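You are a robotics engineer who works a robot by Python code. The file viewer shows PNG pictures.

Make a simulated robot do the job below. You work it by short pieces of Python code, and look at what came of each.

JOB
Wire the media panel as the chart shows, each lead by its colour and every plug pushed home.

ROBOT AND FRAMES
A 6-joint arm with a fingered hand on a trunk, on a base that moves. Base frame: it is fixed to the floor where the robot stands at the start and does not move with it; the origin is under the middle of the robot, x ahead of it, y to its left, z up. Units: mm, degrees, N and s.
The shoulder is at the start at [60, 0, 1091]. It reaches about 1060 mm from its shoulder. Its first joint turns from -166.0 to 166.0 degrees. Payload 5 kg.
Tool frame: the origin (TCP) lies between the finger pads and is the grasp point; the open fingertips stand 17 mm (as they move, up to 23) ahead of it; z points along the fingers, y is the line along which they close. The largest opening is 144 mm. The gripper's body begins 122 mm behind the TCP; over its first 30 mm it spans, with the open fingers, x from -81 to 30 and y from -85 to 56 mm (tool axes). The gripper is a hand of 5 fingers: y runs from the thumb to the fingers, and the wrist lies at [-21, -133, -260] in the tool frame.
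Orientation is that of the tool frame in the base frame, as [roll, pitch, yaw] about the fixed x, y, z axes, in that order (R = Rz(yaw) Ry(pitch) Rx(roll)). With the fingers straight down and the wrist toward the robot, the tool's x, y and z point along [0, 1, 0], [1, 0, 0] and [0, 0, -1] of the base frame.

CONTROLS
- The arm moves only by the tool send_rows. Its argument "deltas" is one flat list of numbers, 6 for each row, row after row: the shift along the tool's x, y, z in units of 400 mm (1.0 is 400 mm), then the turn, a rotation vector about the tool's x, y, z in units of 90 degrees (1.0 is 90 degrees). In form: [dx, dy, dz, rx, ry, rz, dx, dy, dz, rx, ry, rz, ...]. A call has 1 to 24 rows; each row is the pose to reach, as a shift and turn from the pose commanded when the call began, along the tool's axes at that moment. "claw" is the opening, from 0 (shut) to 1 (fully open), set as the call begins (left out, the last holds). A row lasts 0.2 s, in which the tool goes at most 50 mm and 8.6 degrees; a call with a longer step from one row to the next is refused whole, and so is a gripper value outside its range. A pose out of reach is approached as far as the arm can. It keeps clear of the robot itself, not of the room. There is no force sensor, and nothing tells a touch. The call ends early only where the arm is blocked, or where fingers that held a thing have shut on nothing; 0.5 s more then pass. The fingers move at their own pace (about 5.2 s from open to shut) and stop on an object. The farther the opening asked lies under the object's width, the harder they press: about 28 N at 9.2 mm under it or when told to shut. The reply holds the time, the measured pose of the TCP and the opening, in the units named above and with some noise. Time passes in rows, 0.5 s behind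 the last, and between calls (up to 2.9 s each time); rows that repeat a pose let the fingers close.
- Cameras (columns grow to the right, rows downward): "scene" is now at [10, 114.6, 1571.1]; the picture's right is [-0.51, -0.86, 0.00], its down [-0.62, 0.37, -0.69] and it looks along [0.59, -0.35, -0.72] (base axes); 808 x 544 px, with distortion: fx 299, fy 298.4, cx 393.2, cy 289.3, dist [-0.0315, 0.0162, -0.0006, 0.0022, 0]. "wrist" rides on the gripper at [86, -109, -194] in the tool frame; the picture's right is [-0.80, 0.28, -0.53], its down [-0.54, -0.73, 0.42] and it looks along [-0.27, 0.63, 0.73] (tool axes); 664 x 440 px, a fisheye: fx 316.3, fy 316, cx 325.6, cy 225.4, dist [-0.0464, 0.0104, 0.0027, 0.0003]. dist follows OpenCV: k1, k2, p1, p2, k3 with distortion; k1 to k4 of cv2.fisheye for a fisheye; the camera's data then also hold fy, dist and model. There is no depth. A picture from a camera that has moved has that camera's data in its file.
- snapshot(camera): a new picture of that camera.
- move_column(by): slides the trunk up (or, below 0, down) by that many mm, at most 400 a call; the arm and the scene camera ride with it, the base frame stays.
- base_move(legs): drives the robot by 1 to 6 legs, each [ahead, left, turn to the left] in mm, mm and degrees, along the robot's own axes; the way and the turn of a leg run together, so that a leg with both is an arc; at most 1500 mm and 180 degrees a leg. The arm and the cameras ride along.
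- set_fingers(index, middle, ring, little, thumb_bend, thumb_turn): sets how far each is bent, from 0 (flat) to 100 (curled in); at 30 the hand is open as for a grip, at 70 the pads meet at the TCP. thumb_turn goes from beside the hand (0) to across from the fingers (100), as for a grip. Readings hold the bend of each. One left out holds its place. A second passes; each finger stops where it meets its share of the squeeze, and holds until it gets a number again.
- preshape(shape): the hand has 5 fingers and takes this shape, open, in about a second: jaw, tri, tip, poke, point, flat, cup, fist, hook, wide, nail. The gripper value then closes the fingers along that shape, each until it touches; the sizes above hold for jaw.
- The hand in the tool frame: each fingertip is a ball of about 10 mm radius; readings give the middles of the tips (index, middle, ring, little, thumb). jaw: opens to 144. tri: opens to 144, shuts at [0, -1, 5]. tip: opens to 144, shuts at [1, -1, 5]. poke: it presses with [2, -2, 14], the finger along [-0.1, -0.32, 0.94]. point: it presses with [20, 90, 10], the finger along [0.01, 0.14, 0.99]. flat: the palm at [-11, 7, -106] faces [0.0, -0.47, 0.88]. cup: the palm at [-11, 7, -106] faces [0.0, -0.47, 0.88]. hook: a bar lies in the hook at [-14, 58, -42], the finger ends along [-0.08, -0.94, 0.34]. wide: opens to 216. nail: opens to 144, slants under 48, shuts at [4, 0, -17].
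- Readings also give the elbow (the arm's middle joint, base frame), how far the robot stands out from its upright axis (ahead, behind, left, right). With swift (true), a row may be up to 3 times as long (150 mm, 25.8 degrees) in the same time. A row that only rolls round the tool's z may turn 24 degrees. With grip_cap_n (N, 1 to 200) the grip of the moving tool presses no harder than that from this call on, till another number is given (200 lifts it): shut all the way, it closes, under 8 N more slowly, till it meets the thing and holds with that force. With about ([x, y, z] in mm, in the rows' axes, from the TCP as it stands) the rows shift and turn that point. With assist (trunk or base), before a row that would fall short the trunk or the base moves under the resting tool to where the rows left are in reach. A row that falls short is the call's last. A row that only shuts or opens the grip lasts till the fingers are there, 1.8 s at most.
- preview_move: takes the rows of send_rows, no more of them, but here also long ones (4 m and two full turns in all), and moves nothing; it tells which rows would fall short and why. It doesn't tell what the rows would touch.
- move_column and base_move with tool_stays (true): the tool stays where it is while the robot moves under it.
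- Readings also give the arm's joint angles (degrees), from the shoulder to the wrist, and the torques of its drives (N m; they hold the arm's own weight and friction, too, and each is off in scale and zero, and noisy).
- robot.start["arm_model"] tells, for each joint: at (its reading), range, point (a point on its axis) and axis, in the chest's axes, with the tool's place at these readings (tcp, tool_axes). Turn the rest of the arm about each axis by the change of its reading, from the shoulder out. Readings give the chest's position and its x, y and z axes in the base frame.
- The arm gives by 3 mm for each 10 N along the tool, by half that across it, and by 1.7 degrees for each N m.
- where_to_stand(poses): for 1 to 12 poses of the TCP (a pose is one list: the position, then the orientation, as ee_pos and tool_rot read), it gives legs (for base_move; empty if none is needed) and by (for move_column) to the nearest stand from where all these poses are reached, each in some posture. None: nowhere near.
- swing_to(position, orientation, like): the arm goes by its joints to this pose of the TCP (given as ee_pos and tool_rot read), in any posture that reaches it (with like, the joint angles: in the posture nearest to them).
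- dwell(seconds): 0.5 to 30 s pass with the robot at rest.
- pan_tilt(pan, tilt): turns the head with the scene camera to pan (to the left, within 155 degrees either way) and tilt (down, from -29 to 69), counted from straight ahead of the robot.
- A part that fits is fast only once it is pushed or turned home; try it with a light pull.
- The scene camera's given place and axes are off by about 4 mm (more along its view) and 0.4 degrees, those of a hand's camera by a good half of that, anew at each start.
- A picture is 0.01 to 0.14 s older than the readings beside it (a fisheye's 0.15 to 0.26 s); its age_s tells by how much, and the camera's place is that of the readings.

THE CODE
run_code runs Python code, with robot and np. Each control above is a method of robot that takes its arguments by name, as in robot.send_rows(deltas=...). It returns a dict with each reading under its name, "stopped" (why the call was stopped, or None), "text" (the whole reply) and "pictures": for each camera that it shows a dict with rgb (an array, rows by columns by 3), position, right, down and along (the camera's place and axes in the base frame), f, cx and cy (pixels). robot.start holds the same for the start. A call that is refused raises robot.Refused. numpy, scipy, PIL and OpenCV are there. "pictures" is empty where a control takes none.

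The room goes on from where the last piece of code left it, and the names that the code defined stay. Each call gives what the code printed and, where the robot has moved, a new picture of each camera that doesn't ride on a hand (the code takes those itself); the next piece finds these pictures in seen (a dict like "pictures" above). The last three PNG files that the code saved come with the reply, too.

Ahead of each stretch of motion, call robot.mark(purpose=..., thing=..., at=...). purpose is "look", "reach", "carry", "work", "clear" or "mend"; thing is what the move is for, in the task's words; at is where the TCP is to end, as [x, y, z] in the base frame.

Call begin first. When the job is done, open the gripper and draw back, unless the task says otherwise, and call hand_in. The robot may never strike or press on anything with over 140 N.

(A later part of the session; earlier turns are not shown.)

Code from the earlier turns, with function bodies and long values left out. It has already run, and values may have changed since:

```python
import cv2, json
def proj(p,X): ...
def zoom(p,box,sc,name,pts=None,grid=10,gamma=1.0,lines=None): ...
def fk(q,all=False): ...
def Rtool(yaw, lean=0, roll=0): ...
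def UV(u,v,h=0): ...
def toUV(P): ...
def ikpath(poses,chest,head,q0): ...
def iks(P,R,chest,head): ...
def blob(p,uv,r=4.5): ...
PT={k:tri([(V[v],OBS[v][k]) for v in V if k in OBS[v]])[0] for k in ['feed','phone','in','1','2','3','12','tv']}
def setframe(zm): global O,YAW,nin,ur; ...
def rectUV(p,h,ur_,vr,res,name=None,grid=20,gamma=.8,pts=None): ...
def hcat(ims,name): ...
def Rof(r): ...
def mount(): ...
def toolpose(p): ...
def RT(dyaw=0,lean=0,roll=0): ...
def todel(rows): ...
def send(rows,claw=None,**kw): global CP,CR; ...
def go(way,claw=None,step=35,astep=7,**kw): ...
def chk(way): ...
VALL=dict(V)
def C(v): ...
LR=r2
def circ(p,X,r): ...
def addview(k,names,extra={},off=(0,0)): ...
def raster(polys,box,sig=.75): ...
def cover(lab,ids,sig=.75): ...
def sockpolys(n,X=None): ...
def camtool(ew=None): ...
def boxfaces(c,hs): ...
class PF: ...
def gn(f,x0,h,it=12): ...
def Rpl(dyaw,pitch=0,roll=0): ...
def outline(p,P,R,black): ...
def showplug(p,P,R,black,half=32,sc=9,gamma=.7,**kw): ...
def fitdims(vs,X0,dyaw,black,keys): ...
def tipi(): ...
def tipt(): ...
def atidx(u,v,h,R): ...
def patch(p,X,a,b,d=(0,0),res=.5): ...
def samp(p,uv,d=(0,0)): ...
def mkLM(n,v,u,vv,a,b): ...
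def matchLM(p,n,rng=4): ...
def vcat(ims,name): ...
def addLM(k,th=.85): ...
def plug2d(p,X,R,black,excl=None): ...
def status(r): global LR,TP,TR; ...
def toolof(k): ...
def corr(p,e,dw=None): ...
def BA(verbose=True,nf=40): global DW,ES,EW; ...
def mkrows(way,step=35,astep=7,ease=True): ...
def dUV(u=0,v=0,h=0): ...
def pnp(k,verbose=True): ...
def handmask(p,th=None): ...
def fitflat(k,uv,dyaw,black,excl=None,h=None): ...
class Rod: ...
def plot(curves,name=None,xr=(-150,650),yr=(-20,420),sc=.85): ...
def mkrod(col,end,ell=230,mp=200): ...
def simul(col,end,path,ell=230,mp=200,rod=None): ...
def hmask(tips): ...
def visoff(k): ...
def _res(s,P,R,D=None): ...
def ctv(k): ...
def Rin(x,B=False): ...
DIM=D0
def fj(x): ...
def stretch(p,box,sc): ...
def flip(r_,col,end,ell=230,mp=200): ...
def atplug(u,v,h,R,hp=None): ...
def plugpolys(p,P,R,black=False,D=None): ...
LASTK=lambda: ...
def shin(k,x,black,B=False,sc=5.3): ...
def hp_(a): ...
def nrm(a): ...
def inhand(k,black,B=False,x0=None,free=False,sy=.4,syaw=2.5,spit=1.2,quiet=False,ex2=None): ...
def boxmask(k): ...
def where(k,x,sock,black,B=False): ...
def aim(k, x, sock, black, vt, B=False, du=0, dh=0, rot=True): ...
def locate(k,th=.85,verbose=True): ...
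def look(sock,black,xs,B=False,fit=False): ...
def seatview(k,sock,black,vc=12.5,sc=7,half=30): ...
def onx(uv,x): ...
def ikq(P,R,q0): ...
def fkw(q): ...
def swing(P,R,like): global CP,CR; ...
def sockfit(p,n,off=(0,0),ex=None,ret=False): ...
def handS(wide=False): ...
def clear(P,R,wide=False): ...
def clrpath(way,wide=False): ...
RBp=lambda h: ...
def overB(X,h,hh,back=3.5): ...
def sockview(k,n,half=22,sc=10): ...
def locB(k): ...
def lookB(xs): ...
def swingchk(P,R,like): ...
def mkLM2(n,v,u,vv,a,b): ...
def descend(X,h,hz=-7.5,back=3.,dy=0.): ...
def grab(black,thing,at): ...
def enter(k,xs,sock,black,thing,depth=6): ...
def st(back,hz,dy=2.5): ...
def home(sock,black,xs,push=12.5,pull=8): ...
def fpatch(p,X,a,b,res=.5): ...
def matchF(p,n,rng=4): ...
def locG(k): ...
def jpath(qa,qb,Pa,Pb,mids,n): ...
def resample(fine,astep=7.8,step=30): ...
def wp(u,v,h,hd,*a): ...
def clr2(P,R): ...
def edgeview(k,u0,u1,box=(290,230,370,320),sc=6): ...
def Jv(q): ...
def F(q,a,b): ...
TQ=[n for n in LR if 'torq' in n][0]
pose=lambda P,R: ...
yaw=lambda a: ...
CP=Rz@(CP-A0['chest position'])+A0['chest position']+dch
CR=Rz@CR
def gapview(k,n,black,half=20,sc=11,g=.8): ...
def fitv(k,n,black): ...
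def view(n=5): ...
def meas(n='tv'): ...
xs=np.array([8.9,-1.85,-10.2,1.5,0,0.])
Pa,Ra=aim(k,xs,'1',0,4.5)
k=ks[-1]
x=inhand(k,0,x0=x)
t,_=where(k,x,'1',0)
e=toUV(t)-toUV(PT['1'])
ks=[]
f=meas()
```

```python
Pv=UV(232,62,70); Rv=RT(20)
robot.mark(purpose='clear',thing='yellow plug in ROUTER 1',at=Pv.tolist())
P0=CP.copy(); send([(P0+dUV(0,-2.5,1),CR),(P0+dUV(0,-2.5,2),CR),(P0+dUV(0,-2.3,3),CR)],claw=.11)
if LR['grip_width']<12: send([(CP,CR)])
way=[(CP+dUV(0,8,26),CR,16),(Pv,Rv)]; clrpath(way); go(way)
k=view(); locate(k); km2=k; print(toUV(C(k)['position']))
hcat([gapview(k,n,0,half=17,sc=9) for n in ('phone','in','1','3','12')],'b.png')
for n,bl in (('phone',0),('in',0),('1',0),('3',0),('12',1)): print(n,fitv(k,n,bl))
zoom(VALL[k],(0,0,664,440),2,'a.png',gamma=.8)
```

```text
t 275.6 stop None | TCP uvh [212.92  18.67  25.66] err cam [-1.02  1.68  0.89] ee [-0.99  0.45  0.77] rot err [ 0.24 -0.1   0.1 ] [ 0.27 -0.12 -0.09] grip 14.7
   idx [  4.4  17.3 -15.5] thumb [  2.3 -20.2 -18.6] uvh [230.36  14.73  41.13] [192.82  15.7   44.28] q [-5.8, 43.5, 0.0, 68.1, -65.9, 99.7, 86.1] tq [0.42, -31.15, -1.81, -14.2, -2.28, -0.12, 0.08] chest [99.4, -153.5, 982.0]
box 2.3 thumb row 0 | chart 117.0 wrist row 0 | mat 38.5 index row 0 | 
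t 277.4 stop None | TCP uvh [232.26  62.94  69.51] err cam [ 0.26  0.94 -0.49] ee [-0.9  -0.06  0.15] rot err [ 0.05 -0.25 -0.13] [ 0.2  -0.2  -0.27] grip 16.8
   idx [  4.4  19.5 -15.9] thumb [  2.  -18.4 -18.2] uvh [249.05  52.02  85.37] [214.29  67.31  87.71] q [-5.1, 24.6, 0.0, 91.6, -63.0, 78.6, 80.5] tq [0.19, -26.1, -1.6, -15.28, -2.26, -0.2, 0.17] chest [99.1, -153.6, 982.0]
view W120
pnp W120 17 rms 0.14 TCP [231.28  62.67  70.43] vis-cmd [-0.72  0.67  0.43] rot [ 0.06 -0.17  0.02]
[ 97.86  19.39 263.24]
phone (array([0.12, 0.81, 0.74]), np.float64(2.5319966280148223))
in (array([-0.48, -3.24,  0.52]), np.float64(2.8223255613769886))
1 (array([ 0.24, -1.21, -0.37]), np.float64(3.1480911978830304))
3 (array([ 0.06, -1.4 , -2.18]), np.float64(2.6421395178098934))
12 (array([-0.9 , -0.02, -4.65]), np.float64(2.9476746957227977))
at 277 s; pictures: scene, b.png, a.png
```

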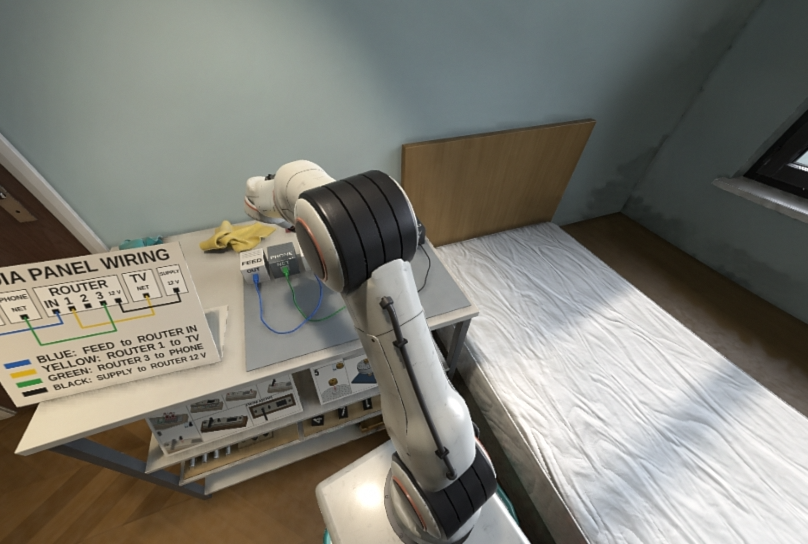

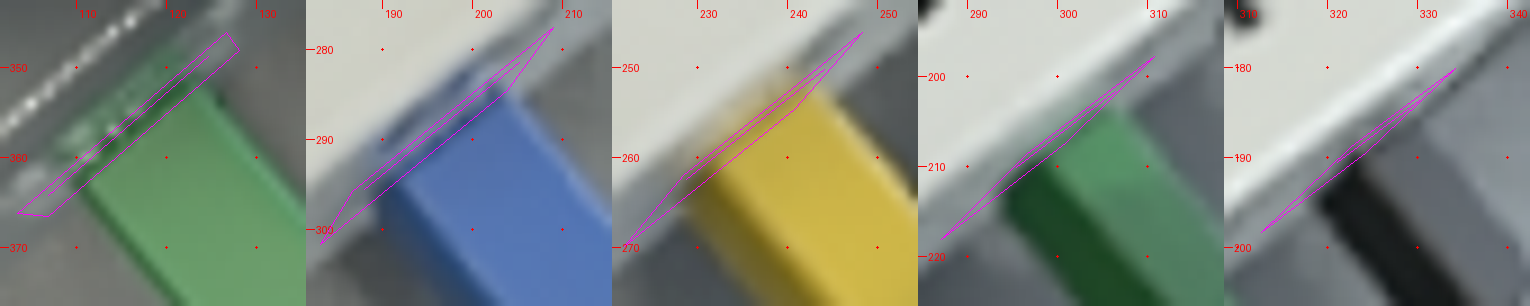

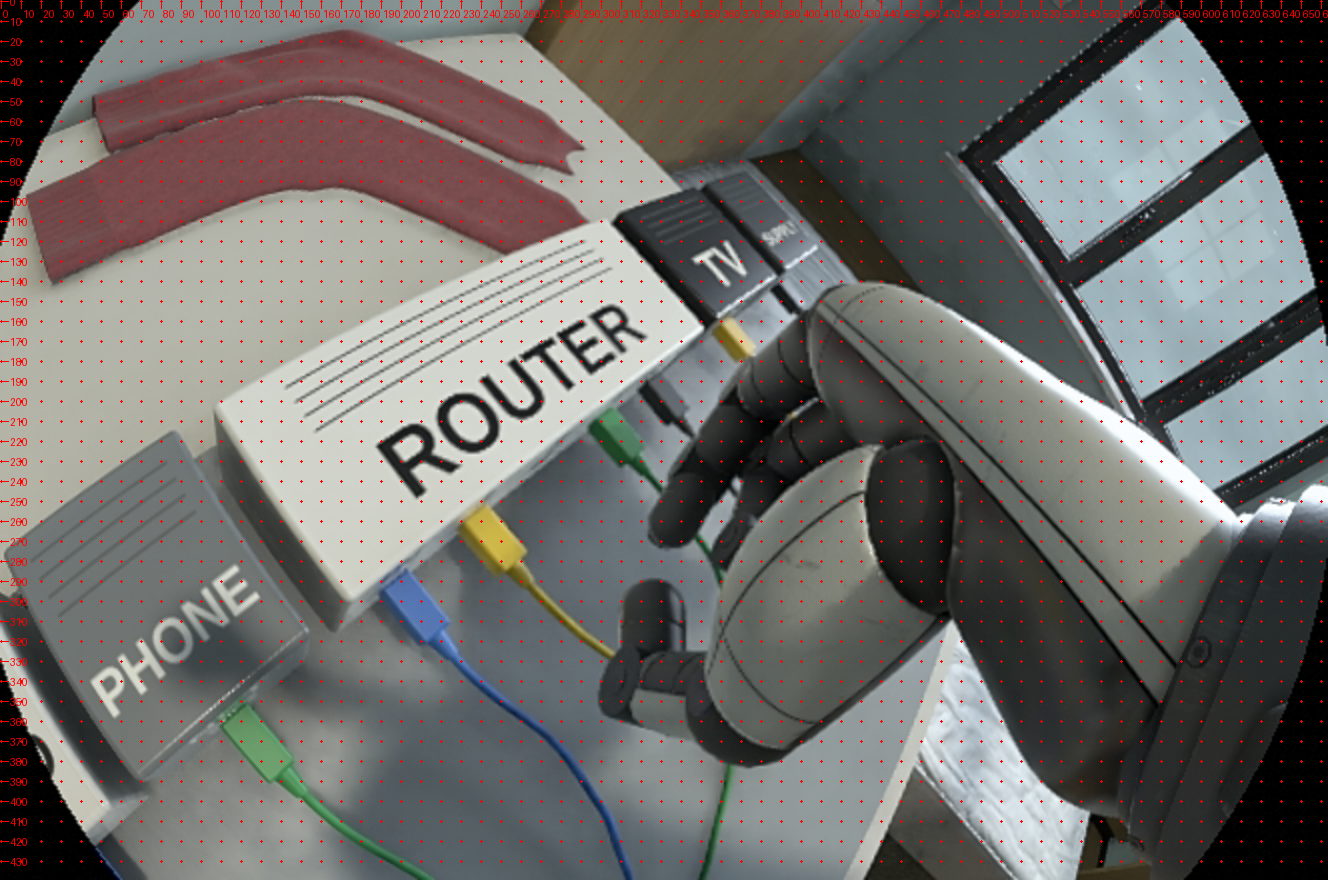

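```python
from PIL import Image, ImageDraw
def topview(k,n,bl,sc=14,hh=None):
    p=C(k); hh=4.5 if hh is None else hh
    us=np.arange(-11,11,1/sc); vs=np.arange(-5,32,1/sc); U,V=np.meshgrid(us,vs)
    X=PT[n]+U[...,None]*dUV(1,0,0)+V[...,None]*dUV(0,1,0)+dUV(0,0,hh); uv=proj(p,X.reshape(-1,3)).reshape(*U.shape,2).astype(np.float32)
    im=cv2.remap(p['rgb'],uv[...,0],uv[...,1],cv2.INTER_CUBIC); im=(255*(im/255.)**.75).astype(np.uint8); I=Image.fromarray(im); d=ImageDraw.Draw(I)
    for v in (0,1,2,24,25,26,27,28):
        y=(v+5)*sc; d.line([(0,y),(40,y)],fill=(255,0,0)); d.line([(im.shape[1]-40,y),(im.shape[1],y)],fill=(255,0,0)); d.text((2,y-11),str(v),fill=(255,0,0))
    d.text((100,2),k+' '+n,fill=(255,0,0)); return np.array(I)
Image.fromarray(np.hstack([topview('W120',n,0) for n in ('phone','in','1','3','12')])).save('a.png')
Image.fromarray(np.hstack([topview(kk,n,0) for kk,n in (('W112','3'),('W112','tv'),('W112','12'),('W112','sup'),('W100','sup'))])).save('b.png')
Image.fromarray(np.hstack([topview(kk,n,0) for kk,n in (('W40','feed'),('W53','feed'),('W53','in'),('W115','in'),('W100','12'))])).save('c.png')
print(DIM)
```

```text
{'L': np.float64(24.920442208370737), 'W': np.float64(13.002695645553693), 'H': np.float64(10.481235944544318), 'nl': np.float64(13.391860961092565), 'nw': np.float64(11.591227963248521), 'nh': np.float64(7.200718720601521), 'pl': 11.3, 'pr': 2.4, 'bl': 13.0, 'br': 4.5, 'br2': 2.3, 'cl': np.float64(2.168202519408099), 'cw': 0.3, 'chh': np.float64(1.780958686079931)}
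at 277 s; pictures: a.png, b.png, c.png
```

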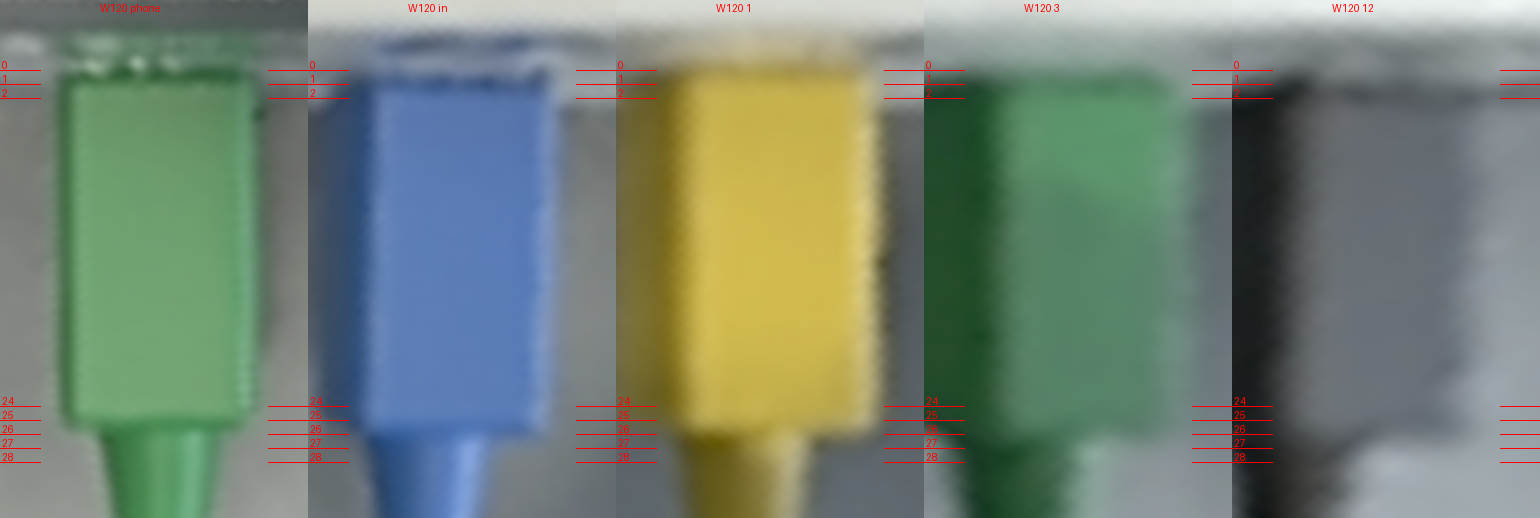

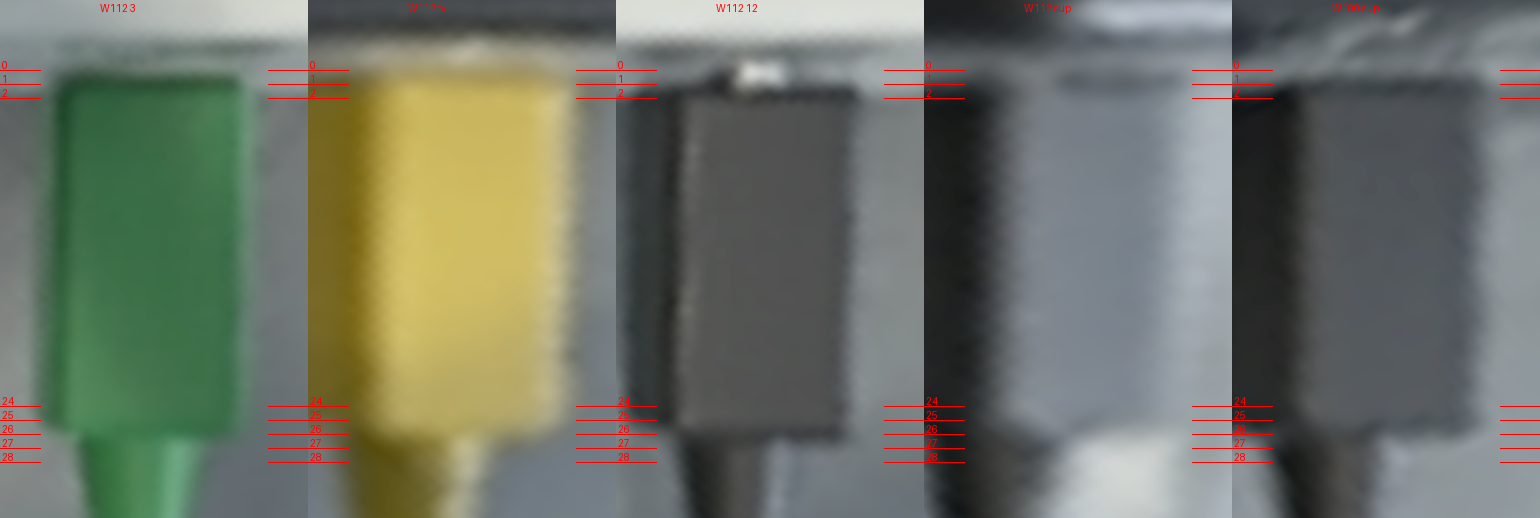

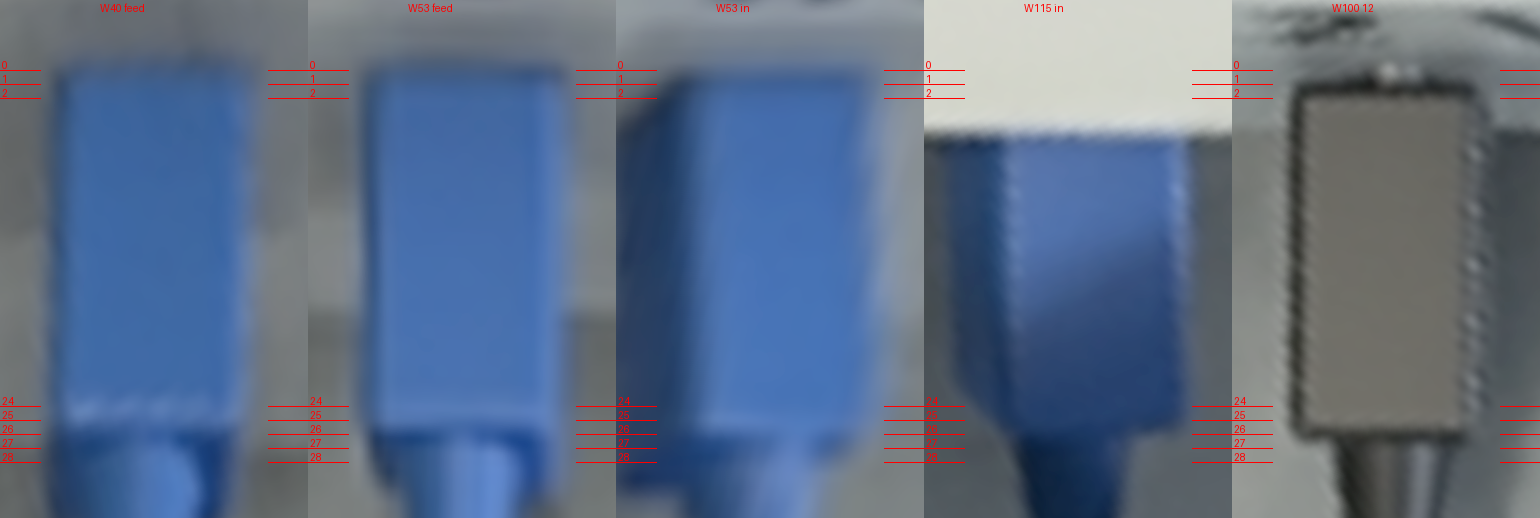

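```python
Rn=min((RT(-1,5,r_) for r_ in (-3,3)),key=lambda R:R[2,1])
Pn=PT['12']+dUV(0,13.5+6,0)-Rn@np.array([3.6,-.6,-10.6])-dUV(-.6,1.2,.3); print(toUV(Pn),clr2(Pn+dUV(0,-4,0),Rn))
robot.mark(purpose='reach',thing='black plug in ROUTER 12 V',at=Pn.tolist())
way=[(Pn+dUV(-3,9,30),Rn),(Pn,Rn,12)]; chk(way); clrpath(way); go(way)
ks=[]; tq0=list(LR[TQ]); meas()
hcat([zoom(VALL[ks[-1]],(200,150,450,400),2.2,None,grid=50,gamma=.7),seatview(ks[-1],'12',1,13.5,sc=9)],'b.png')
```

```text
[345.39  21.02  20.82] [('index', np.float64(0.7), array([359.,  11.,  37.])), ('thumb', np.float64(3.3), array([330.,  15.,  40.])), ('thenar', np.float64(32.2), array([292.,  19., 116.]))]
rows 8 end q [  6.  35.   0.  83. -60.  78.  92.] max joint step 4.5 max err 0.0 min q6 78.0
box 7.7 thumb row 7 | chart 183.6 wrist row 0 | mat 24.7 index row 7 | 
t 279.2 stop None | TCP uvh [344.27  21.52  21.58] err cam [-1.13  0.5   0.76] ee [-0.23  1.15  2.73] rot err [ 0.29 -0.17 -0.04] [ 0.21 -0.11 -0.23] grip 16.8
   idx [  4.4  19.5 -15.9] thumb [  2.  -18.4 -18.2] uvh [364.71  18.81  36.64] [326.96  20.77  40.9 ] q [6.6, 34.3, 0.0, 83.3, -59.8, 78.0, 91.1] tq [0.64, -28.48, -2.21, -13.8, -1.79, -0.35, -0.04] chest [99.2, -153.9, 982.0]
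view W121
pnp W121 7 rms 0.12 TCP [344.49  22.37  22.82] vis-cmd [-0.9   1.35  2.  ] rot [ 0.19 -0.03 -0.02]
   F [0. 0. 0.]
at 279 s; pictures: scene, b.png
```

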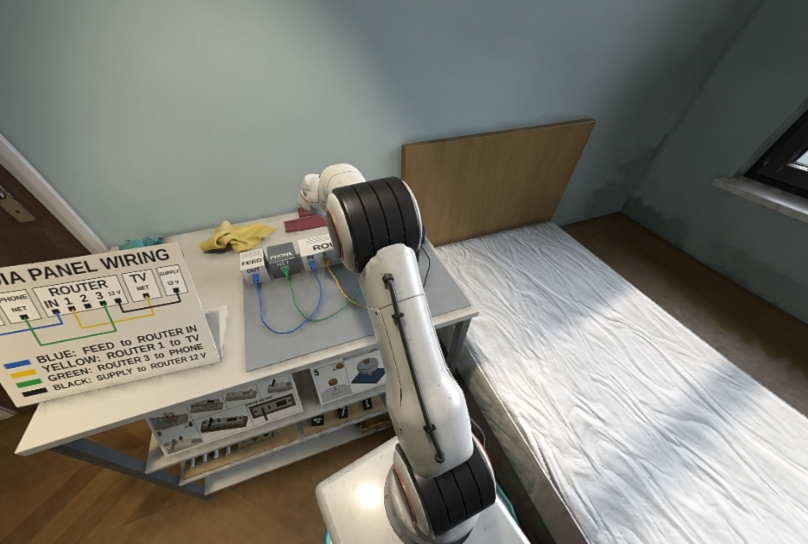

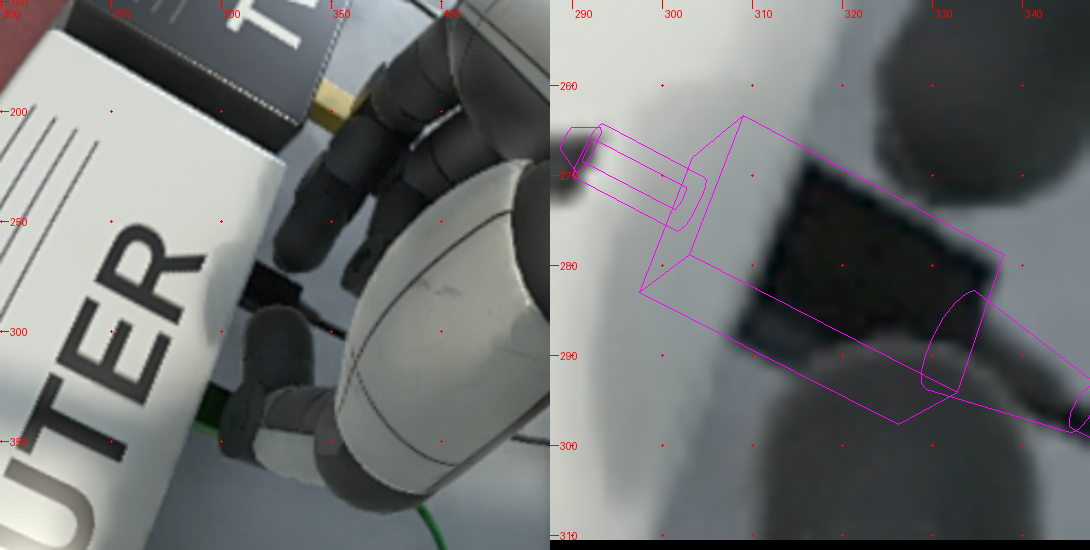

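```python
robot.mark(purpose='work',thing='black plug in ROUTER 12 V, press home',at=(CP+dUV(0,-1,0)).tolist())
send([(CP+dUV(.5,0,0),CR)],claw=0,grip_cap_n=22)
go([(CP+dUV(-1.,-12,0),CR,3)]); f=meas()
hcat([seatview(k_,'12',1,13.5,sc=9) for k_ in ks],'b.png')
```

```text
t 280.5 stop None | TCP uvh [345.52  21.23  21.65] err cam [-0.37  0.21  0.83] ee [-0.72  0.64  0.63] rot err [ 0.2  -0.18 -0.08] [ 0.11 -0.11 -0.23] grip 8.7
   idx [  3.7  14.4 -16.3] thumb [  3.2 -14.2 -17.7] uvh [360.86  19.15  37.37] [332.37  19.32  40.32] q [6.6, 34.3, 0.0, 83.3, -59.9, 77.9, 91.2] tq [0.94, -29.54, -1.89, -15.38, -2.24, -0.5, 0.15] chest [99.2, -153.9, 982.0]
t 282.1 stop None | TCP uvh [345.19  14.21  22.55] err cam [0.3  5.19 1.73] ee [-1.62  4.85  2.53] rot err [ 0.28 -0.06  0.23] [ 0.19  0.01 -0.03] grip 8.2
   idx [  4.   14.7 -16.2] thumb [  0.  -15.2 -19.3] uvh [360.87  11.94  38.16] [331.09  15.57  42.62] q [6.6, 35.9, 0.0, 80.7, -59.9, 79.0, 90.3] tq [-1.19, -29.16, -1.54, -17.72, -2.47, -3.31, 0.47] chest [97.3, -152.7, 981.1]
view W122
pnp W122 6 rms 0.06 TCP [344.48  13.85  23.02] vis-cmd [-0.41  4.83  2.2 ] rot [ 0.27 -0.06  0.3 ]
   F [ -0.3 -13.   -2.7]
at 282 s; pictures: scene, b.png
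```

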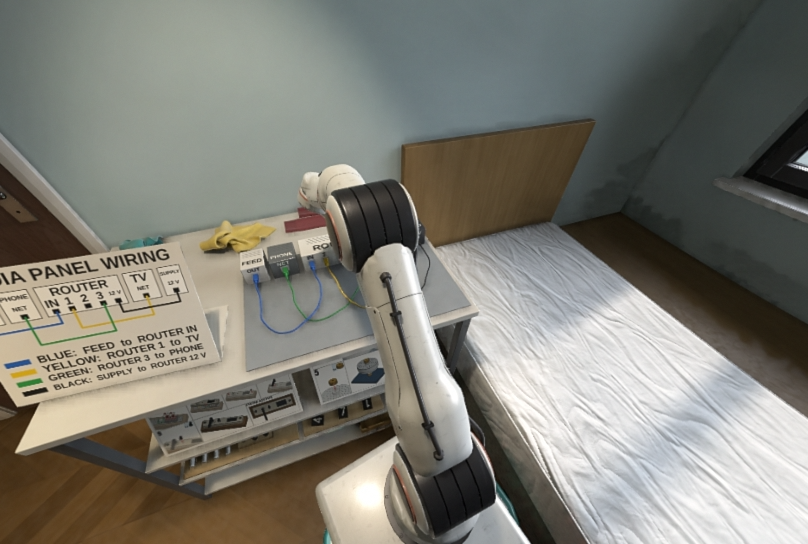

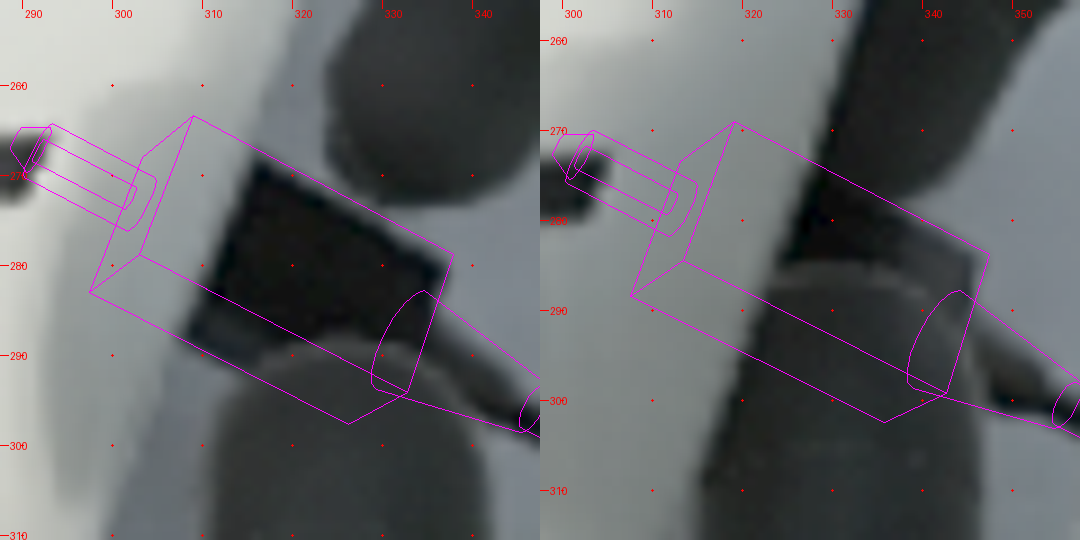

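```python
Pf=UV(470,170,170)
robot.mark(purpose='clear',thing='media panel',at=Pf.tolist())
P0=CP.copy(); send([(P0+dUV(.3,3,0),CR),(P0+dUV(.6,5.5,1),CR),(P0+dUV(.6,6.5,2),CR)],claw=.11)
if LR['grip_width']<12: send([(CP,CR)])
go([(CP+dUV(0,9,26),CR,16),(UV(372,70,70),RT(16))])
k=view(); locate(k); print(toUV(C(k)['position']))
Image.fromarray(np.hstack([topview(k,n,0) for n in ('1','3','12','tv','sup')])).save('b.png')
zoom(VALL[k],(0,0,664,440),2,'a.png',gamma=.8,grid=100)
```

```text
t 283.2 stop None | TCP uvh [343.98  15.86  23.57] err cam [-1.51  0.34  0.75] ee [-2.72 -0.44  1.33] rot err [ 0.25 -0.1   0.01] [ 0.21 -0.11 -0.23] grip 14.4
   idx [  4.1  17.8 -14.9] thumb [  1.  -18.8 -18.3] uvh [362.66  13.37  37.74] [326.24  16.12  42.93] q [6.6, 35.2, 0.0, 81.5, -59.9, 78.7, 90.3] tq [0.01, -29.12, -2.03, -14.58, -2.03, -0.15, 0.0] chest [99.9, -153.5, 980.5]
t 285.1 stop None | TCP uvh [370.63  69.03  70.04] err cam [-1.37 -0.97  0.04] ee [-2.18  0.67  0.15] rot err [ 0.09 -0.32 -0.13] [ 0.3  -0.3  -0.17] grip 15.5
   idx [  4.1  17.8 -14.9] thumb [  2.8 -19.9 -18.2] uvh [386.58  60.05  84.89] [350.73  71.76  88.25] q [8.6, 21.9, 0.0, 95.6, -61.6, 70.5, 77.0] tq [0.29, -25.32, -2.12, -15.79, -2.08, -0.37, 0.02] chest [99.5, -153.5, 980.6]
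view W123
pnp W123 14 rms 0.14 TCP [369.98  70.4   69.61] vis-cmd [-2.02  0.4  -0.39] rot [ 0.21 -0.1  -0.14]
[240.3   18.39 262.81]
at 285 s; pictures: scene, b.png, a.png
```

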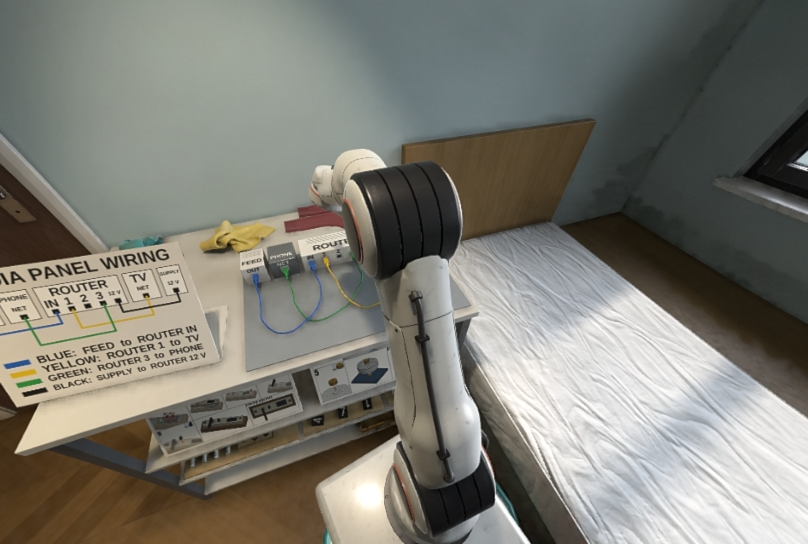

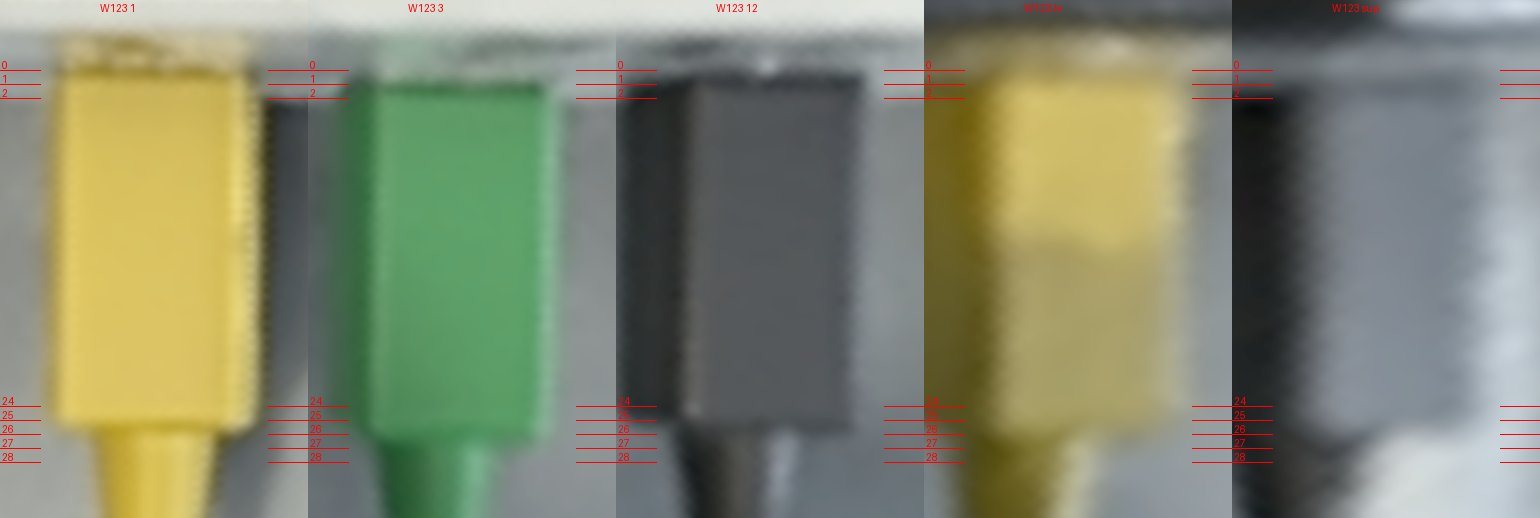

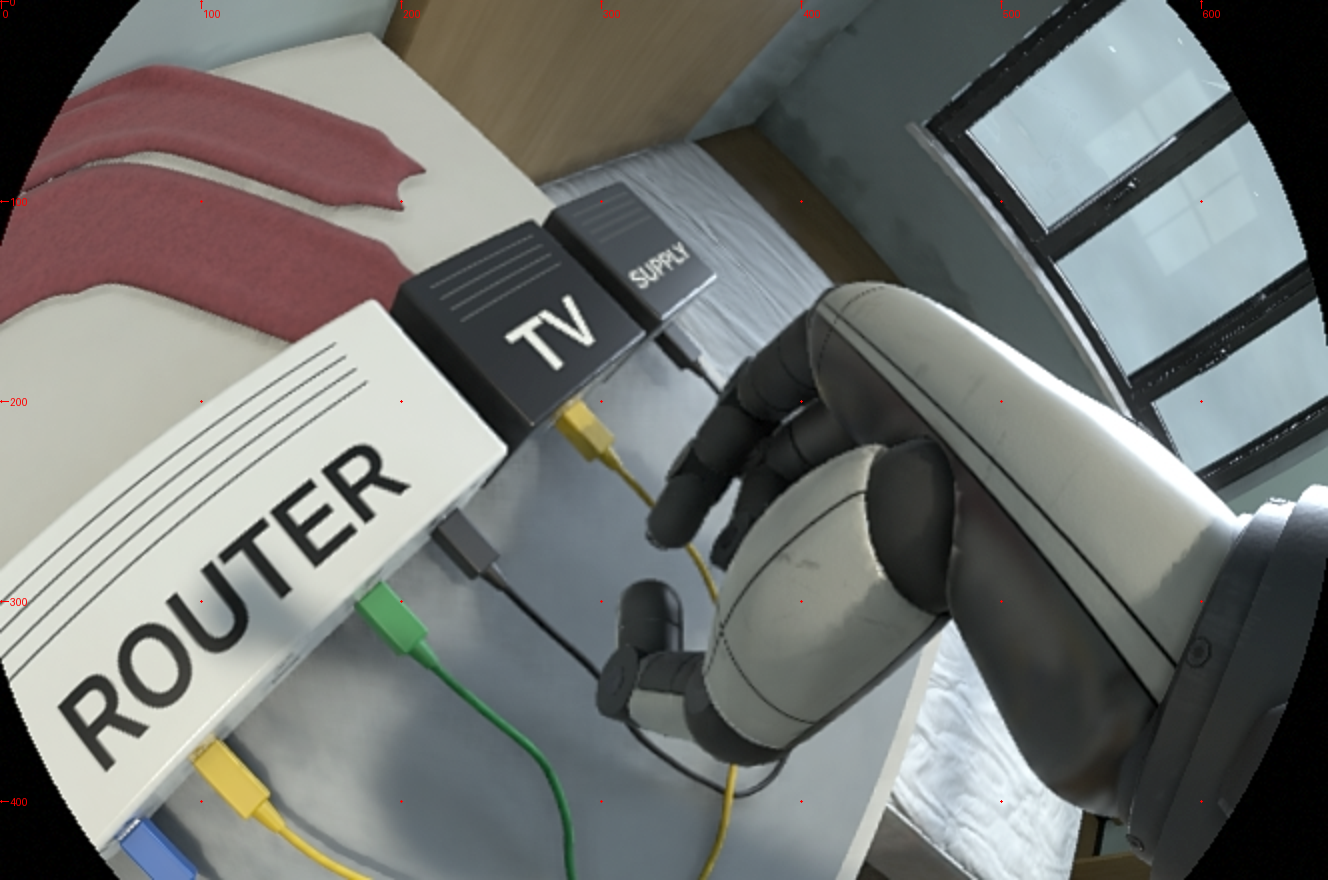

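```python
k=view(12); locate(k)
Image.fromarray(np.hstack([topview(kk,n,0,hh=5.2) for kk,n in ((k,'in'),(k,'1'),(k,'3'),('W112','3'),('W120','in'))])).save('b.png')
```

```text
view W124
pnp W124 14 rms 0.14 TCP [369.98  70.4   69.61] vis-cmd [-2.02  0.4  -0.39] rot [ 0.2  -0.09 -0.14]
at 285 s; pictures: b.png
```

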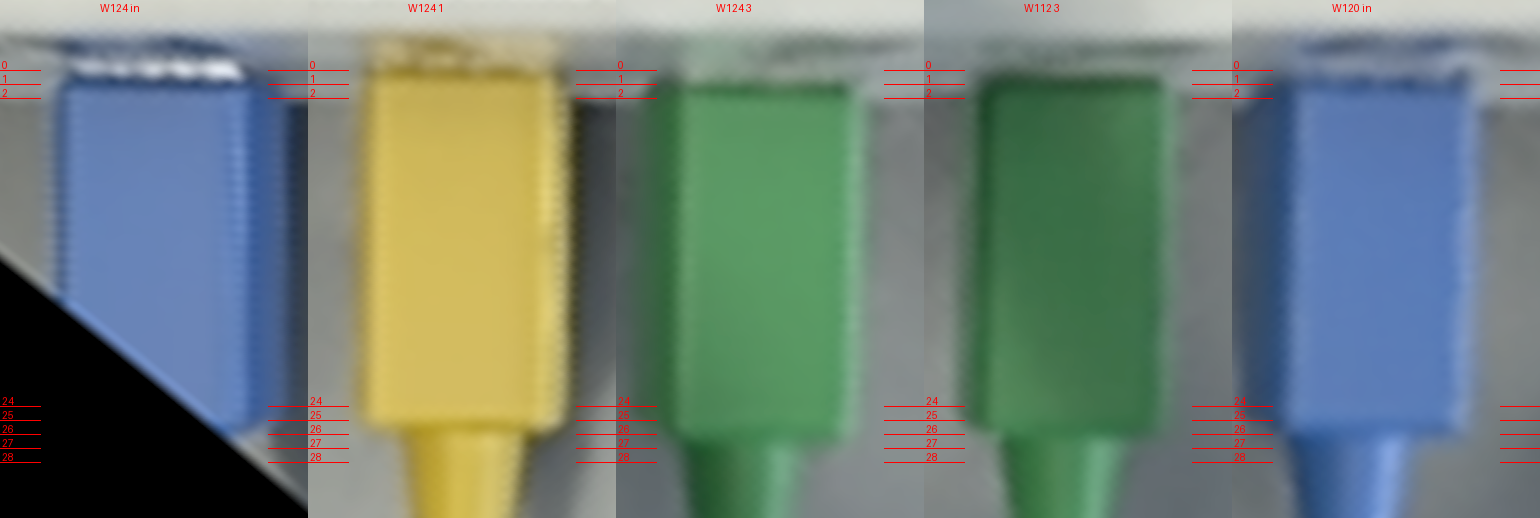

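```python
Rn=RT(0,0); Pn=PT['3']+dUV(1.3,44,-9.8)
robot.mark(purpose='reach',thing='green plug in ROUTER 3',at=Pn.tolist())
way=[(Pn+dUV(3,4,28),Rn),(Pn,Rn,12)]; chk(way); clrpath(way); go(way,claw=0,grip_cap_n=10)
ks=[]; tq0=list(LR[TQ]); meas(); P,R=toolof(ks[-1]); ft=np.array(LR['fingertips']); print([toUV(P+R@ft[i])-toUV(PT['3']) for i in (0,4)])
hcat([zoom(VALL[ks[-1]],(200,150,450,400),2.6,None,grid=50,gamma=.7),seatview(ks[-1],'3',0,13,sc=7,half=45)],'b.png')
```

```text
rows 7 end q [  1.  35.   0.  82. -64.  87.  88.] max joint step 8.5 max err 0.0 min q6 75.0
box 27.9 index row 6 | chart 199.5 wrist row 6 | mat 27.2 index row 6 | 
t 286.8 stop None | TCP uvh [301.5   44.1   25.56] err cam [-0.56  0.05  3.36] ee [-0.65  0.9   2.45] rot err [0.05 0.11 0.03] [-0.    0.2   0.03] grip 0.1
   idx [  6.4   5.9 -15.7] thumb [  3.4 -10.8 -18.2] uvh [307.41  37.73  41.27] [290.71  40.73  43.78] q [1.3, 35.1, 0.0, 82.2, -63.8, 87.3, 88.3] tq [0.36, -27.24, -1.5, -13.4, -1.93, -0.37, 0.14] chest [99.4, -153.2, 980.6]
view W125
pnp W125 9 rms 0.12 TCP [301.53  44.51  25.75] vis-cmd [-0.53  0.46  3.55] rot [0.01 0.22 0.06]
   F [0. 0. 0.]
[array([ 6.68, 38.13,  9.47]), array([-10.02,  41.12,  11.96])]
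at 287 s; pictures: scene, b.png
```

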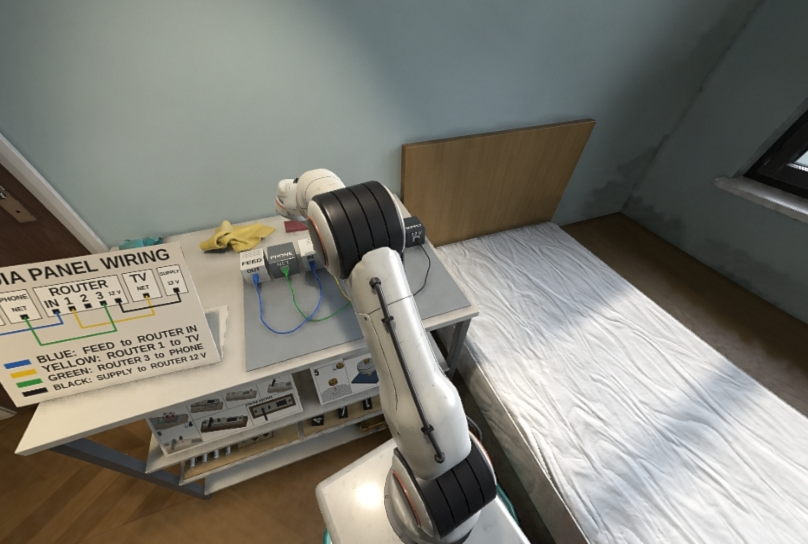

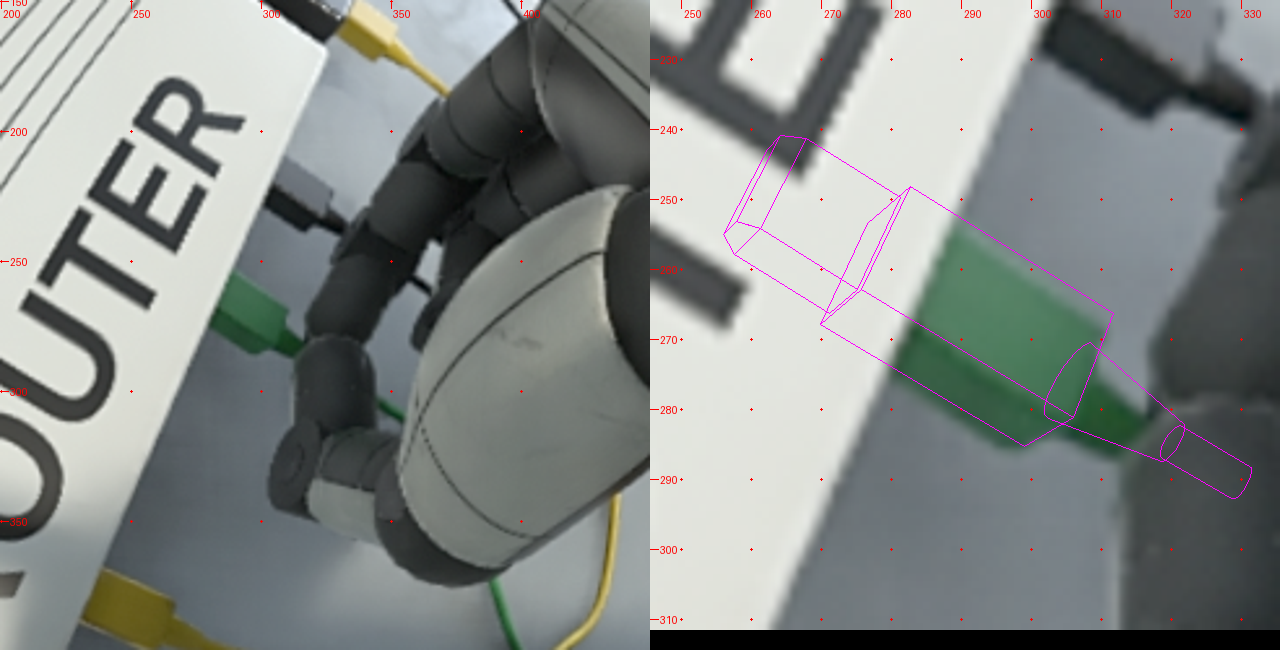

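```python
send([(CP+dUV(0,-1,.3),CR)],claw=.028,grip_cap_n=22)
tq0=list(LR[TQ]); meas(); P,R=toolof(ks[-1]); ft=np.array(LR['fingertips']); print([toUV(P+R@ft[i])-toUV(PT['3']) for i in (0,4)])
hcat([zoom(VALL[ks[-1]],(200,150,450,400),2.6,None,grid=50,gamma=.7),seatview(ks[-1],'3',0,13,sc=7,half=45)],'b.png')
```

```text
t 287.5 stop None | TCP uvh [301.55  43.76  23.24] err cam [-0.5   0.71  0.74] ee [0.21 1.04 1.15] rot err [ 0.01 -0.03  0.14] [-0.    0.1   0.03] grip 4.6
   idx [  5.1  13.  -16.4] thumb [  3.7 -13.8 -18.2] uvh [314.57  38.68  39.63] [287.77  40.02  41.44] q [1.3, 35.4, 0.0, 82.0, -63.8, 87.3, 88.3] tq [0.06, -29.69, -1.86, -14.57, -2.17, -0.09, 0.07] chest [99.8, -153.3, 980.5]
view W126
pnp W126 9 rms 0.13 TCP [301.57  43.78  24.29] vis-cmd [-0.49  0.73  1.79] rot [-0.01  0.06  0.09]
   F [0. 0. 0.]
[array([13.82, 38.67,  8.7 ]), array([-12.98,  40.03,  10.49])]
at 287 s; pictures: scene, b.png
```

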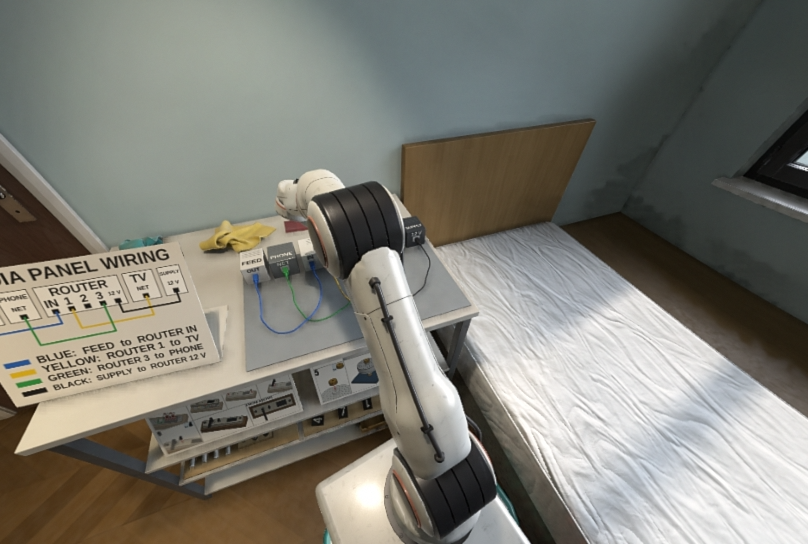

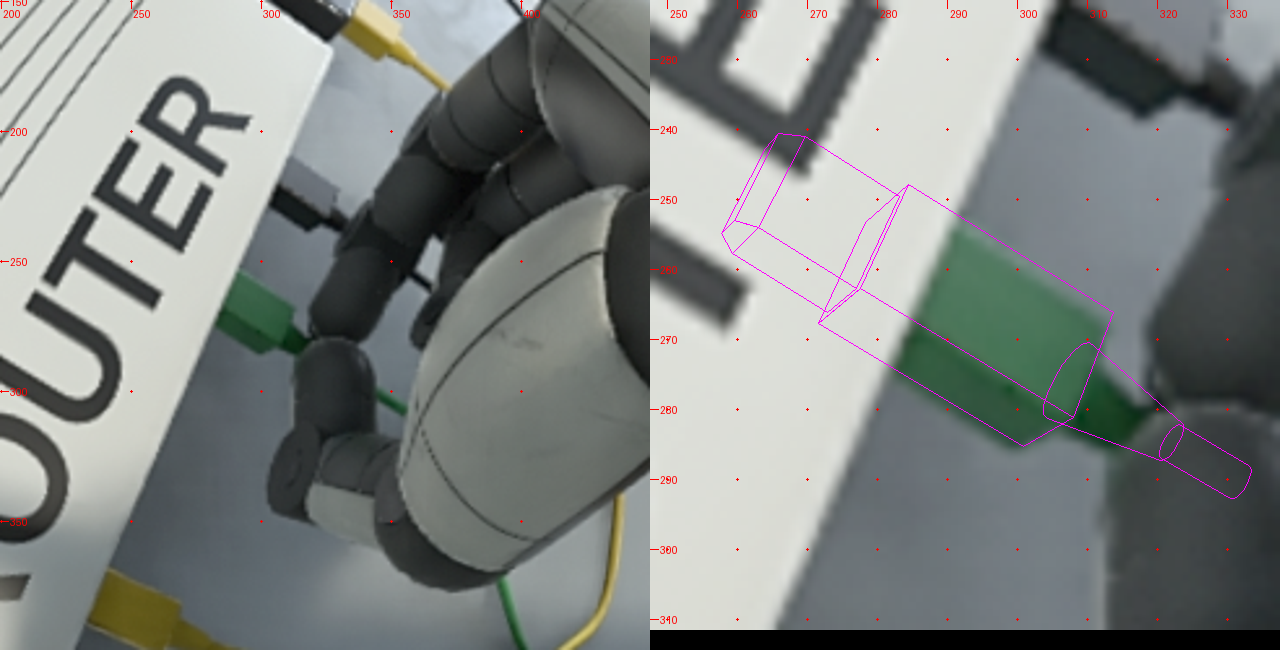

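```python
Pn=PT['3']+dUV(1.2,25.5,-9.0)
robot.mark(purpose='work',thing='green plug in ROUTER 3, press home',at=(Pn+dUV(0,-1,0)).tolist())
send([(CP+dUV(0,-2,.5),CR)],claw=.088)
go([(Pn,Rn,7)]); ks=[]; tq0=list(LR[TQ]); meas()
send([(CP,CR)],claw=0,grip_cap_n=22)
go([(CP+dUV(-1.,-12,0),CR,3)]); f=meas()
hcat([seatview(k_,'3',0,13,sc=9) for k_ in ks],'b.png')
```

```text
t 288.1 stop None | TCP uvh [300.42  42.46  24.33] err cam [-1.63  1.42  1.33] ee [-0.38  0.3   1.25] rot err [ 0.13 -0.17  0.04] [-0.   -0.1  -0.17] grip 13.4
   idx [  4.2  16.7 -16.3] thumb [  2.6 -18.1 -18.4] uvh [317.16  38.23  40.58] [282.36  39.8   42.76] q [1.3, 35.6, 0.0, 81.5, -63.9, 87.6, 87.9] tq [0.31, -29.31, -1.74, -13.77, -2.16, -0.08, 0.09] chest [99.8, -153.3, 980.6]
t 289.1 stop None | TCP uvh [300.33  25.89  23.41] err cam [-1.62  0.34  0.41] ee [-0.71  1.55  1.85] rot err [-0.07 -0.05  0.14] [-0.1  -0.1   0.03] grip 13.8
   idx [  4.2  16.7 -16.3] thumb [  2.6 -18.1 -18.4] uvh [317.02  21.72  39.73] [282.22  23.23  41.79] q [1.4, 38.1, 0.0, 77.4, -64.4, 89.2, 86.3] tq [0.12, -29.23, -1.94, -13.92, -1.94, -0.28, 0.13] chest [99.6, -153.2, 980.6]
view W127
pnp W127 8 rms 0.06 TCP [301.29  28.51  25.26] vis-cmd [-0.67  2.97  2.26] rot [-0.16 -0.05  0.13]
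   F [0. 0. 0.]
t 290.2 stop None | TCP uvh [302.48  25.35  24.86] err cam [ 0.52 -0.2   1.86] ee [0.04 0.6  1.55] rot err [-0.1   0.1   0.08] [-0.1   0.   -0.17] grip 9.9
   idx [  3.9  15.2 -15.4] thumb [  2.8 -14.3 -18.8] uvh [317.65  21.5   40.29] [288.15  22.56  43.64] q [1.5, 38.0, 0.0, 77.5, -64.3, 89.0, 86.3] tq [-0.3, -28.81, -1.59, -13.51, -1.54, -0.22, -0.01] chest [99.6, -153.3, 980.6]
t 292.1 stop None | TCP uvh [300.12  15.12  26.19] err cam [-0.84  1.57  3.19] ee [-0.39  2.4   1.25] rot err [-0.08 -0.02  0.23] [-0.1  -0.    0.23] grip 8.6
   idx [  4.2  15.3 -15.9] thumb [  1.9 -14.6 -18.3] uvh [315.41  10.98  42.11] [285.5   13.15  44.47] q [1.5, 39.9, 0.0, 74.3, -64.7, 90.4, 85.0] tq [-1.1, -29.31, -2.1, -15.3, -1.91, -1.72, 0.24] chest [98.7, -153.3, 981.3]
view W128
pnp W128 6 rms 0.11 TCP [300.64  16.22  25.81] vis-cmd [-0.32  2.67  2.81] rot [-0.12  0.01  0.18]
   F [-1.4 -6.  -2.1]
at 292 s; pictures: scene, b.png
```

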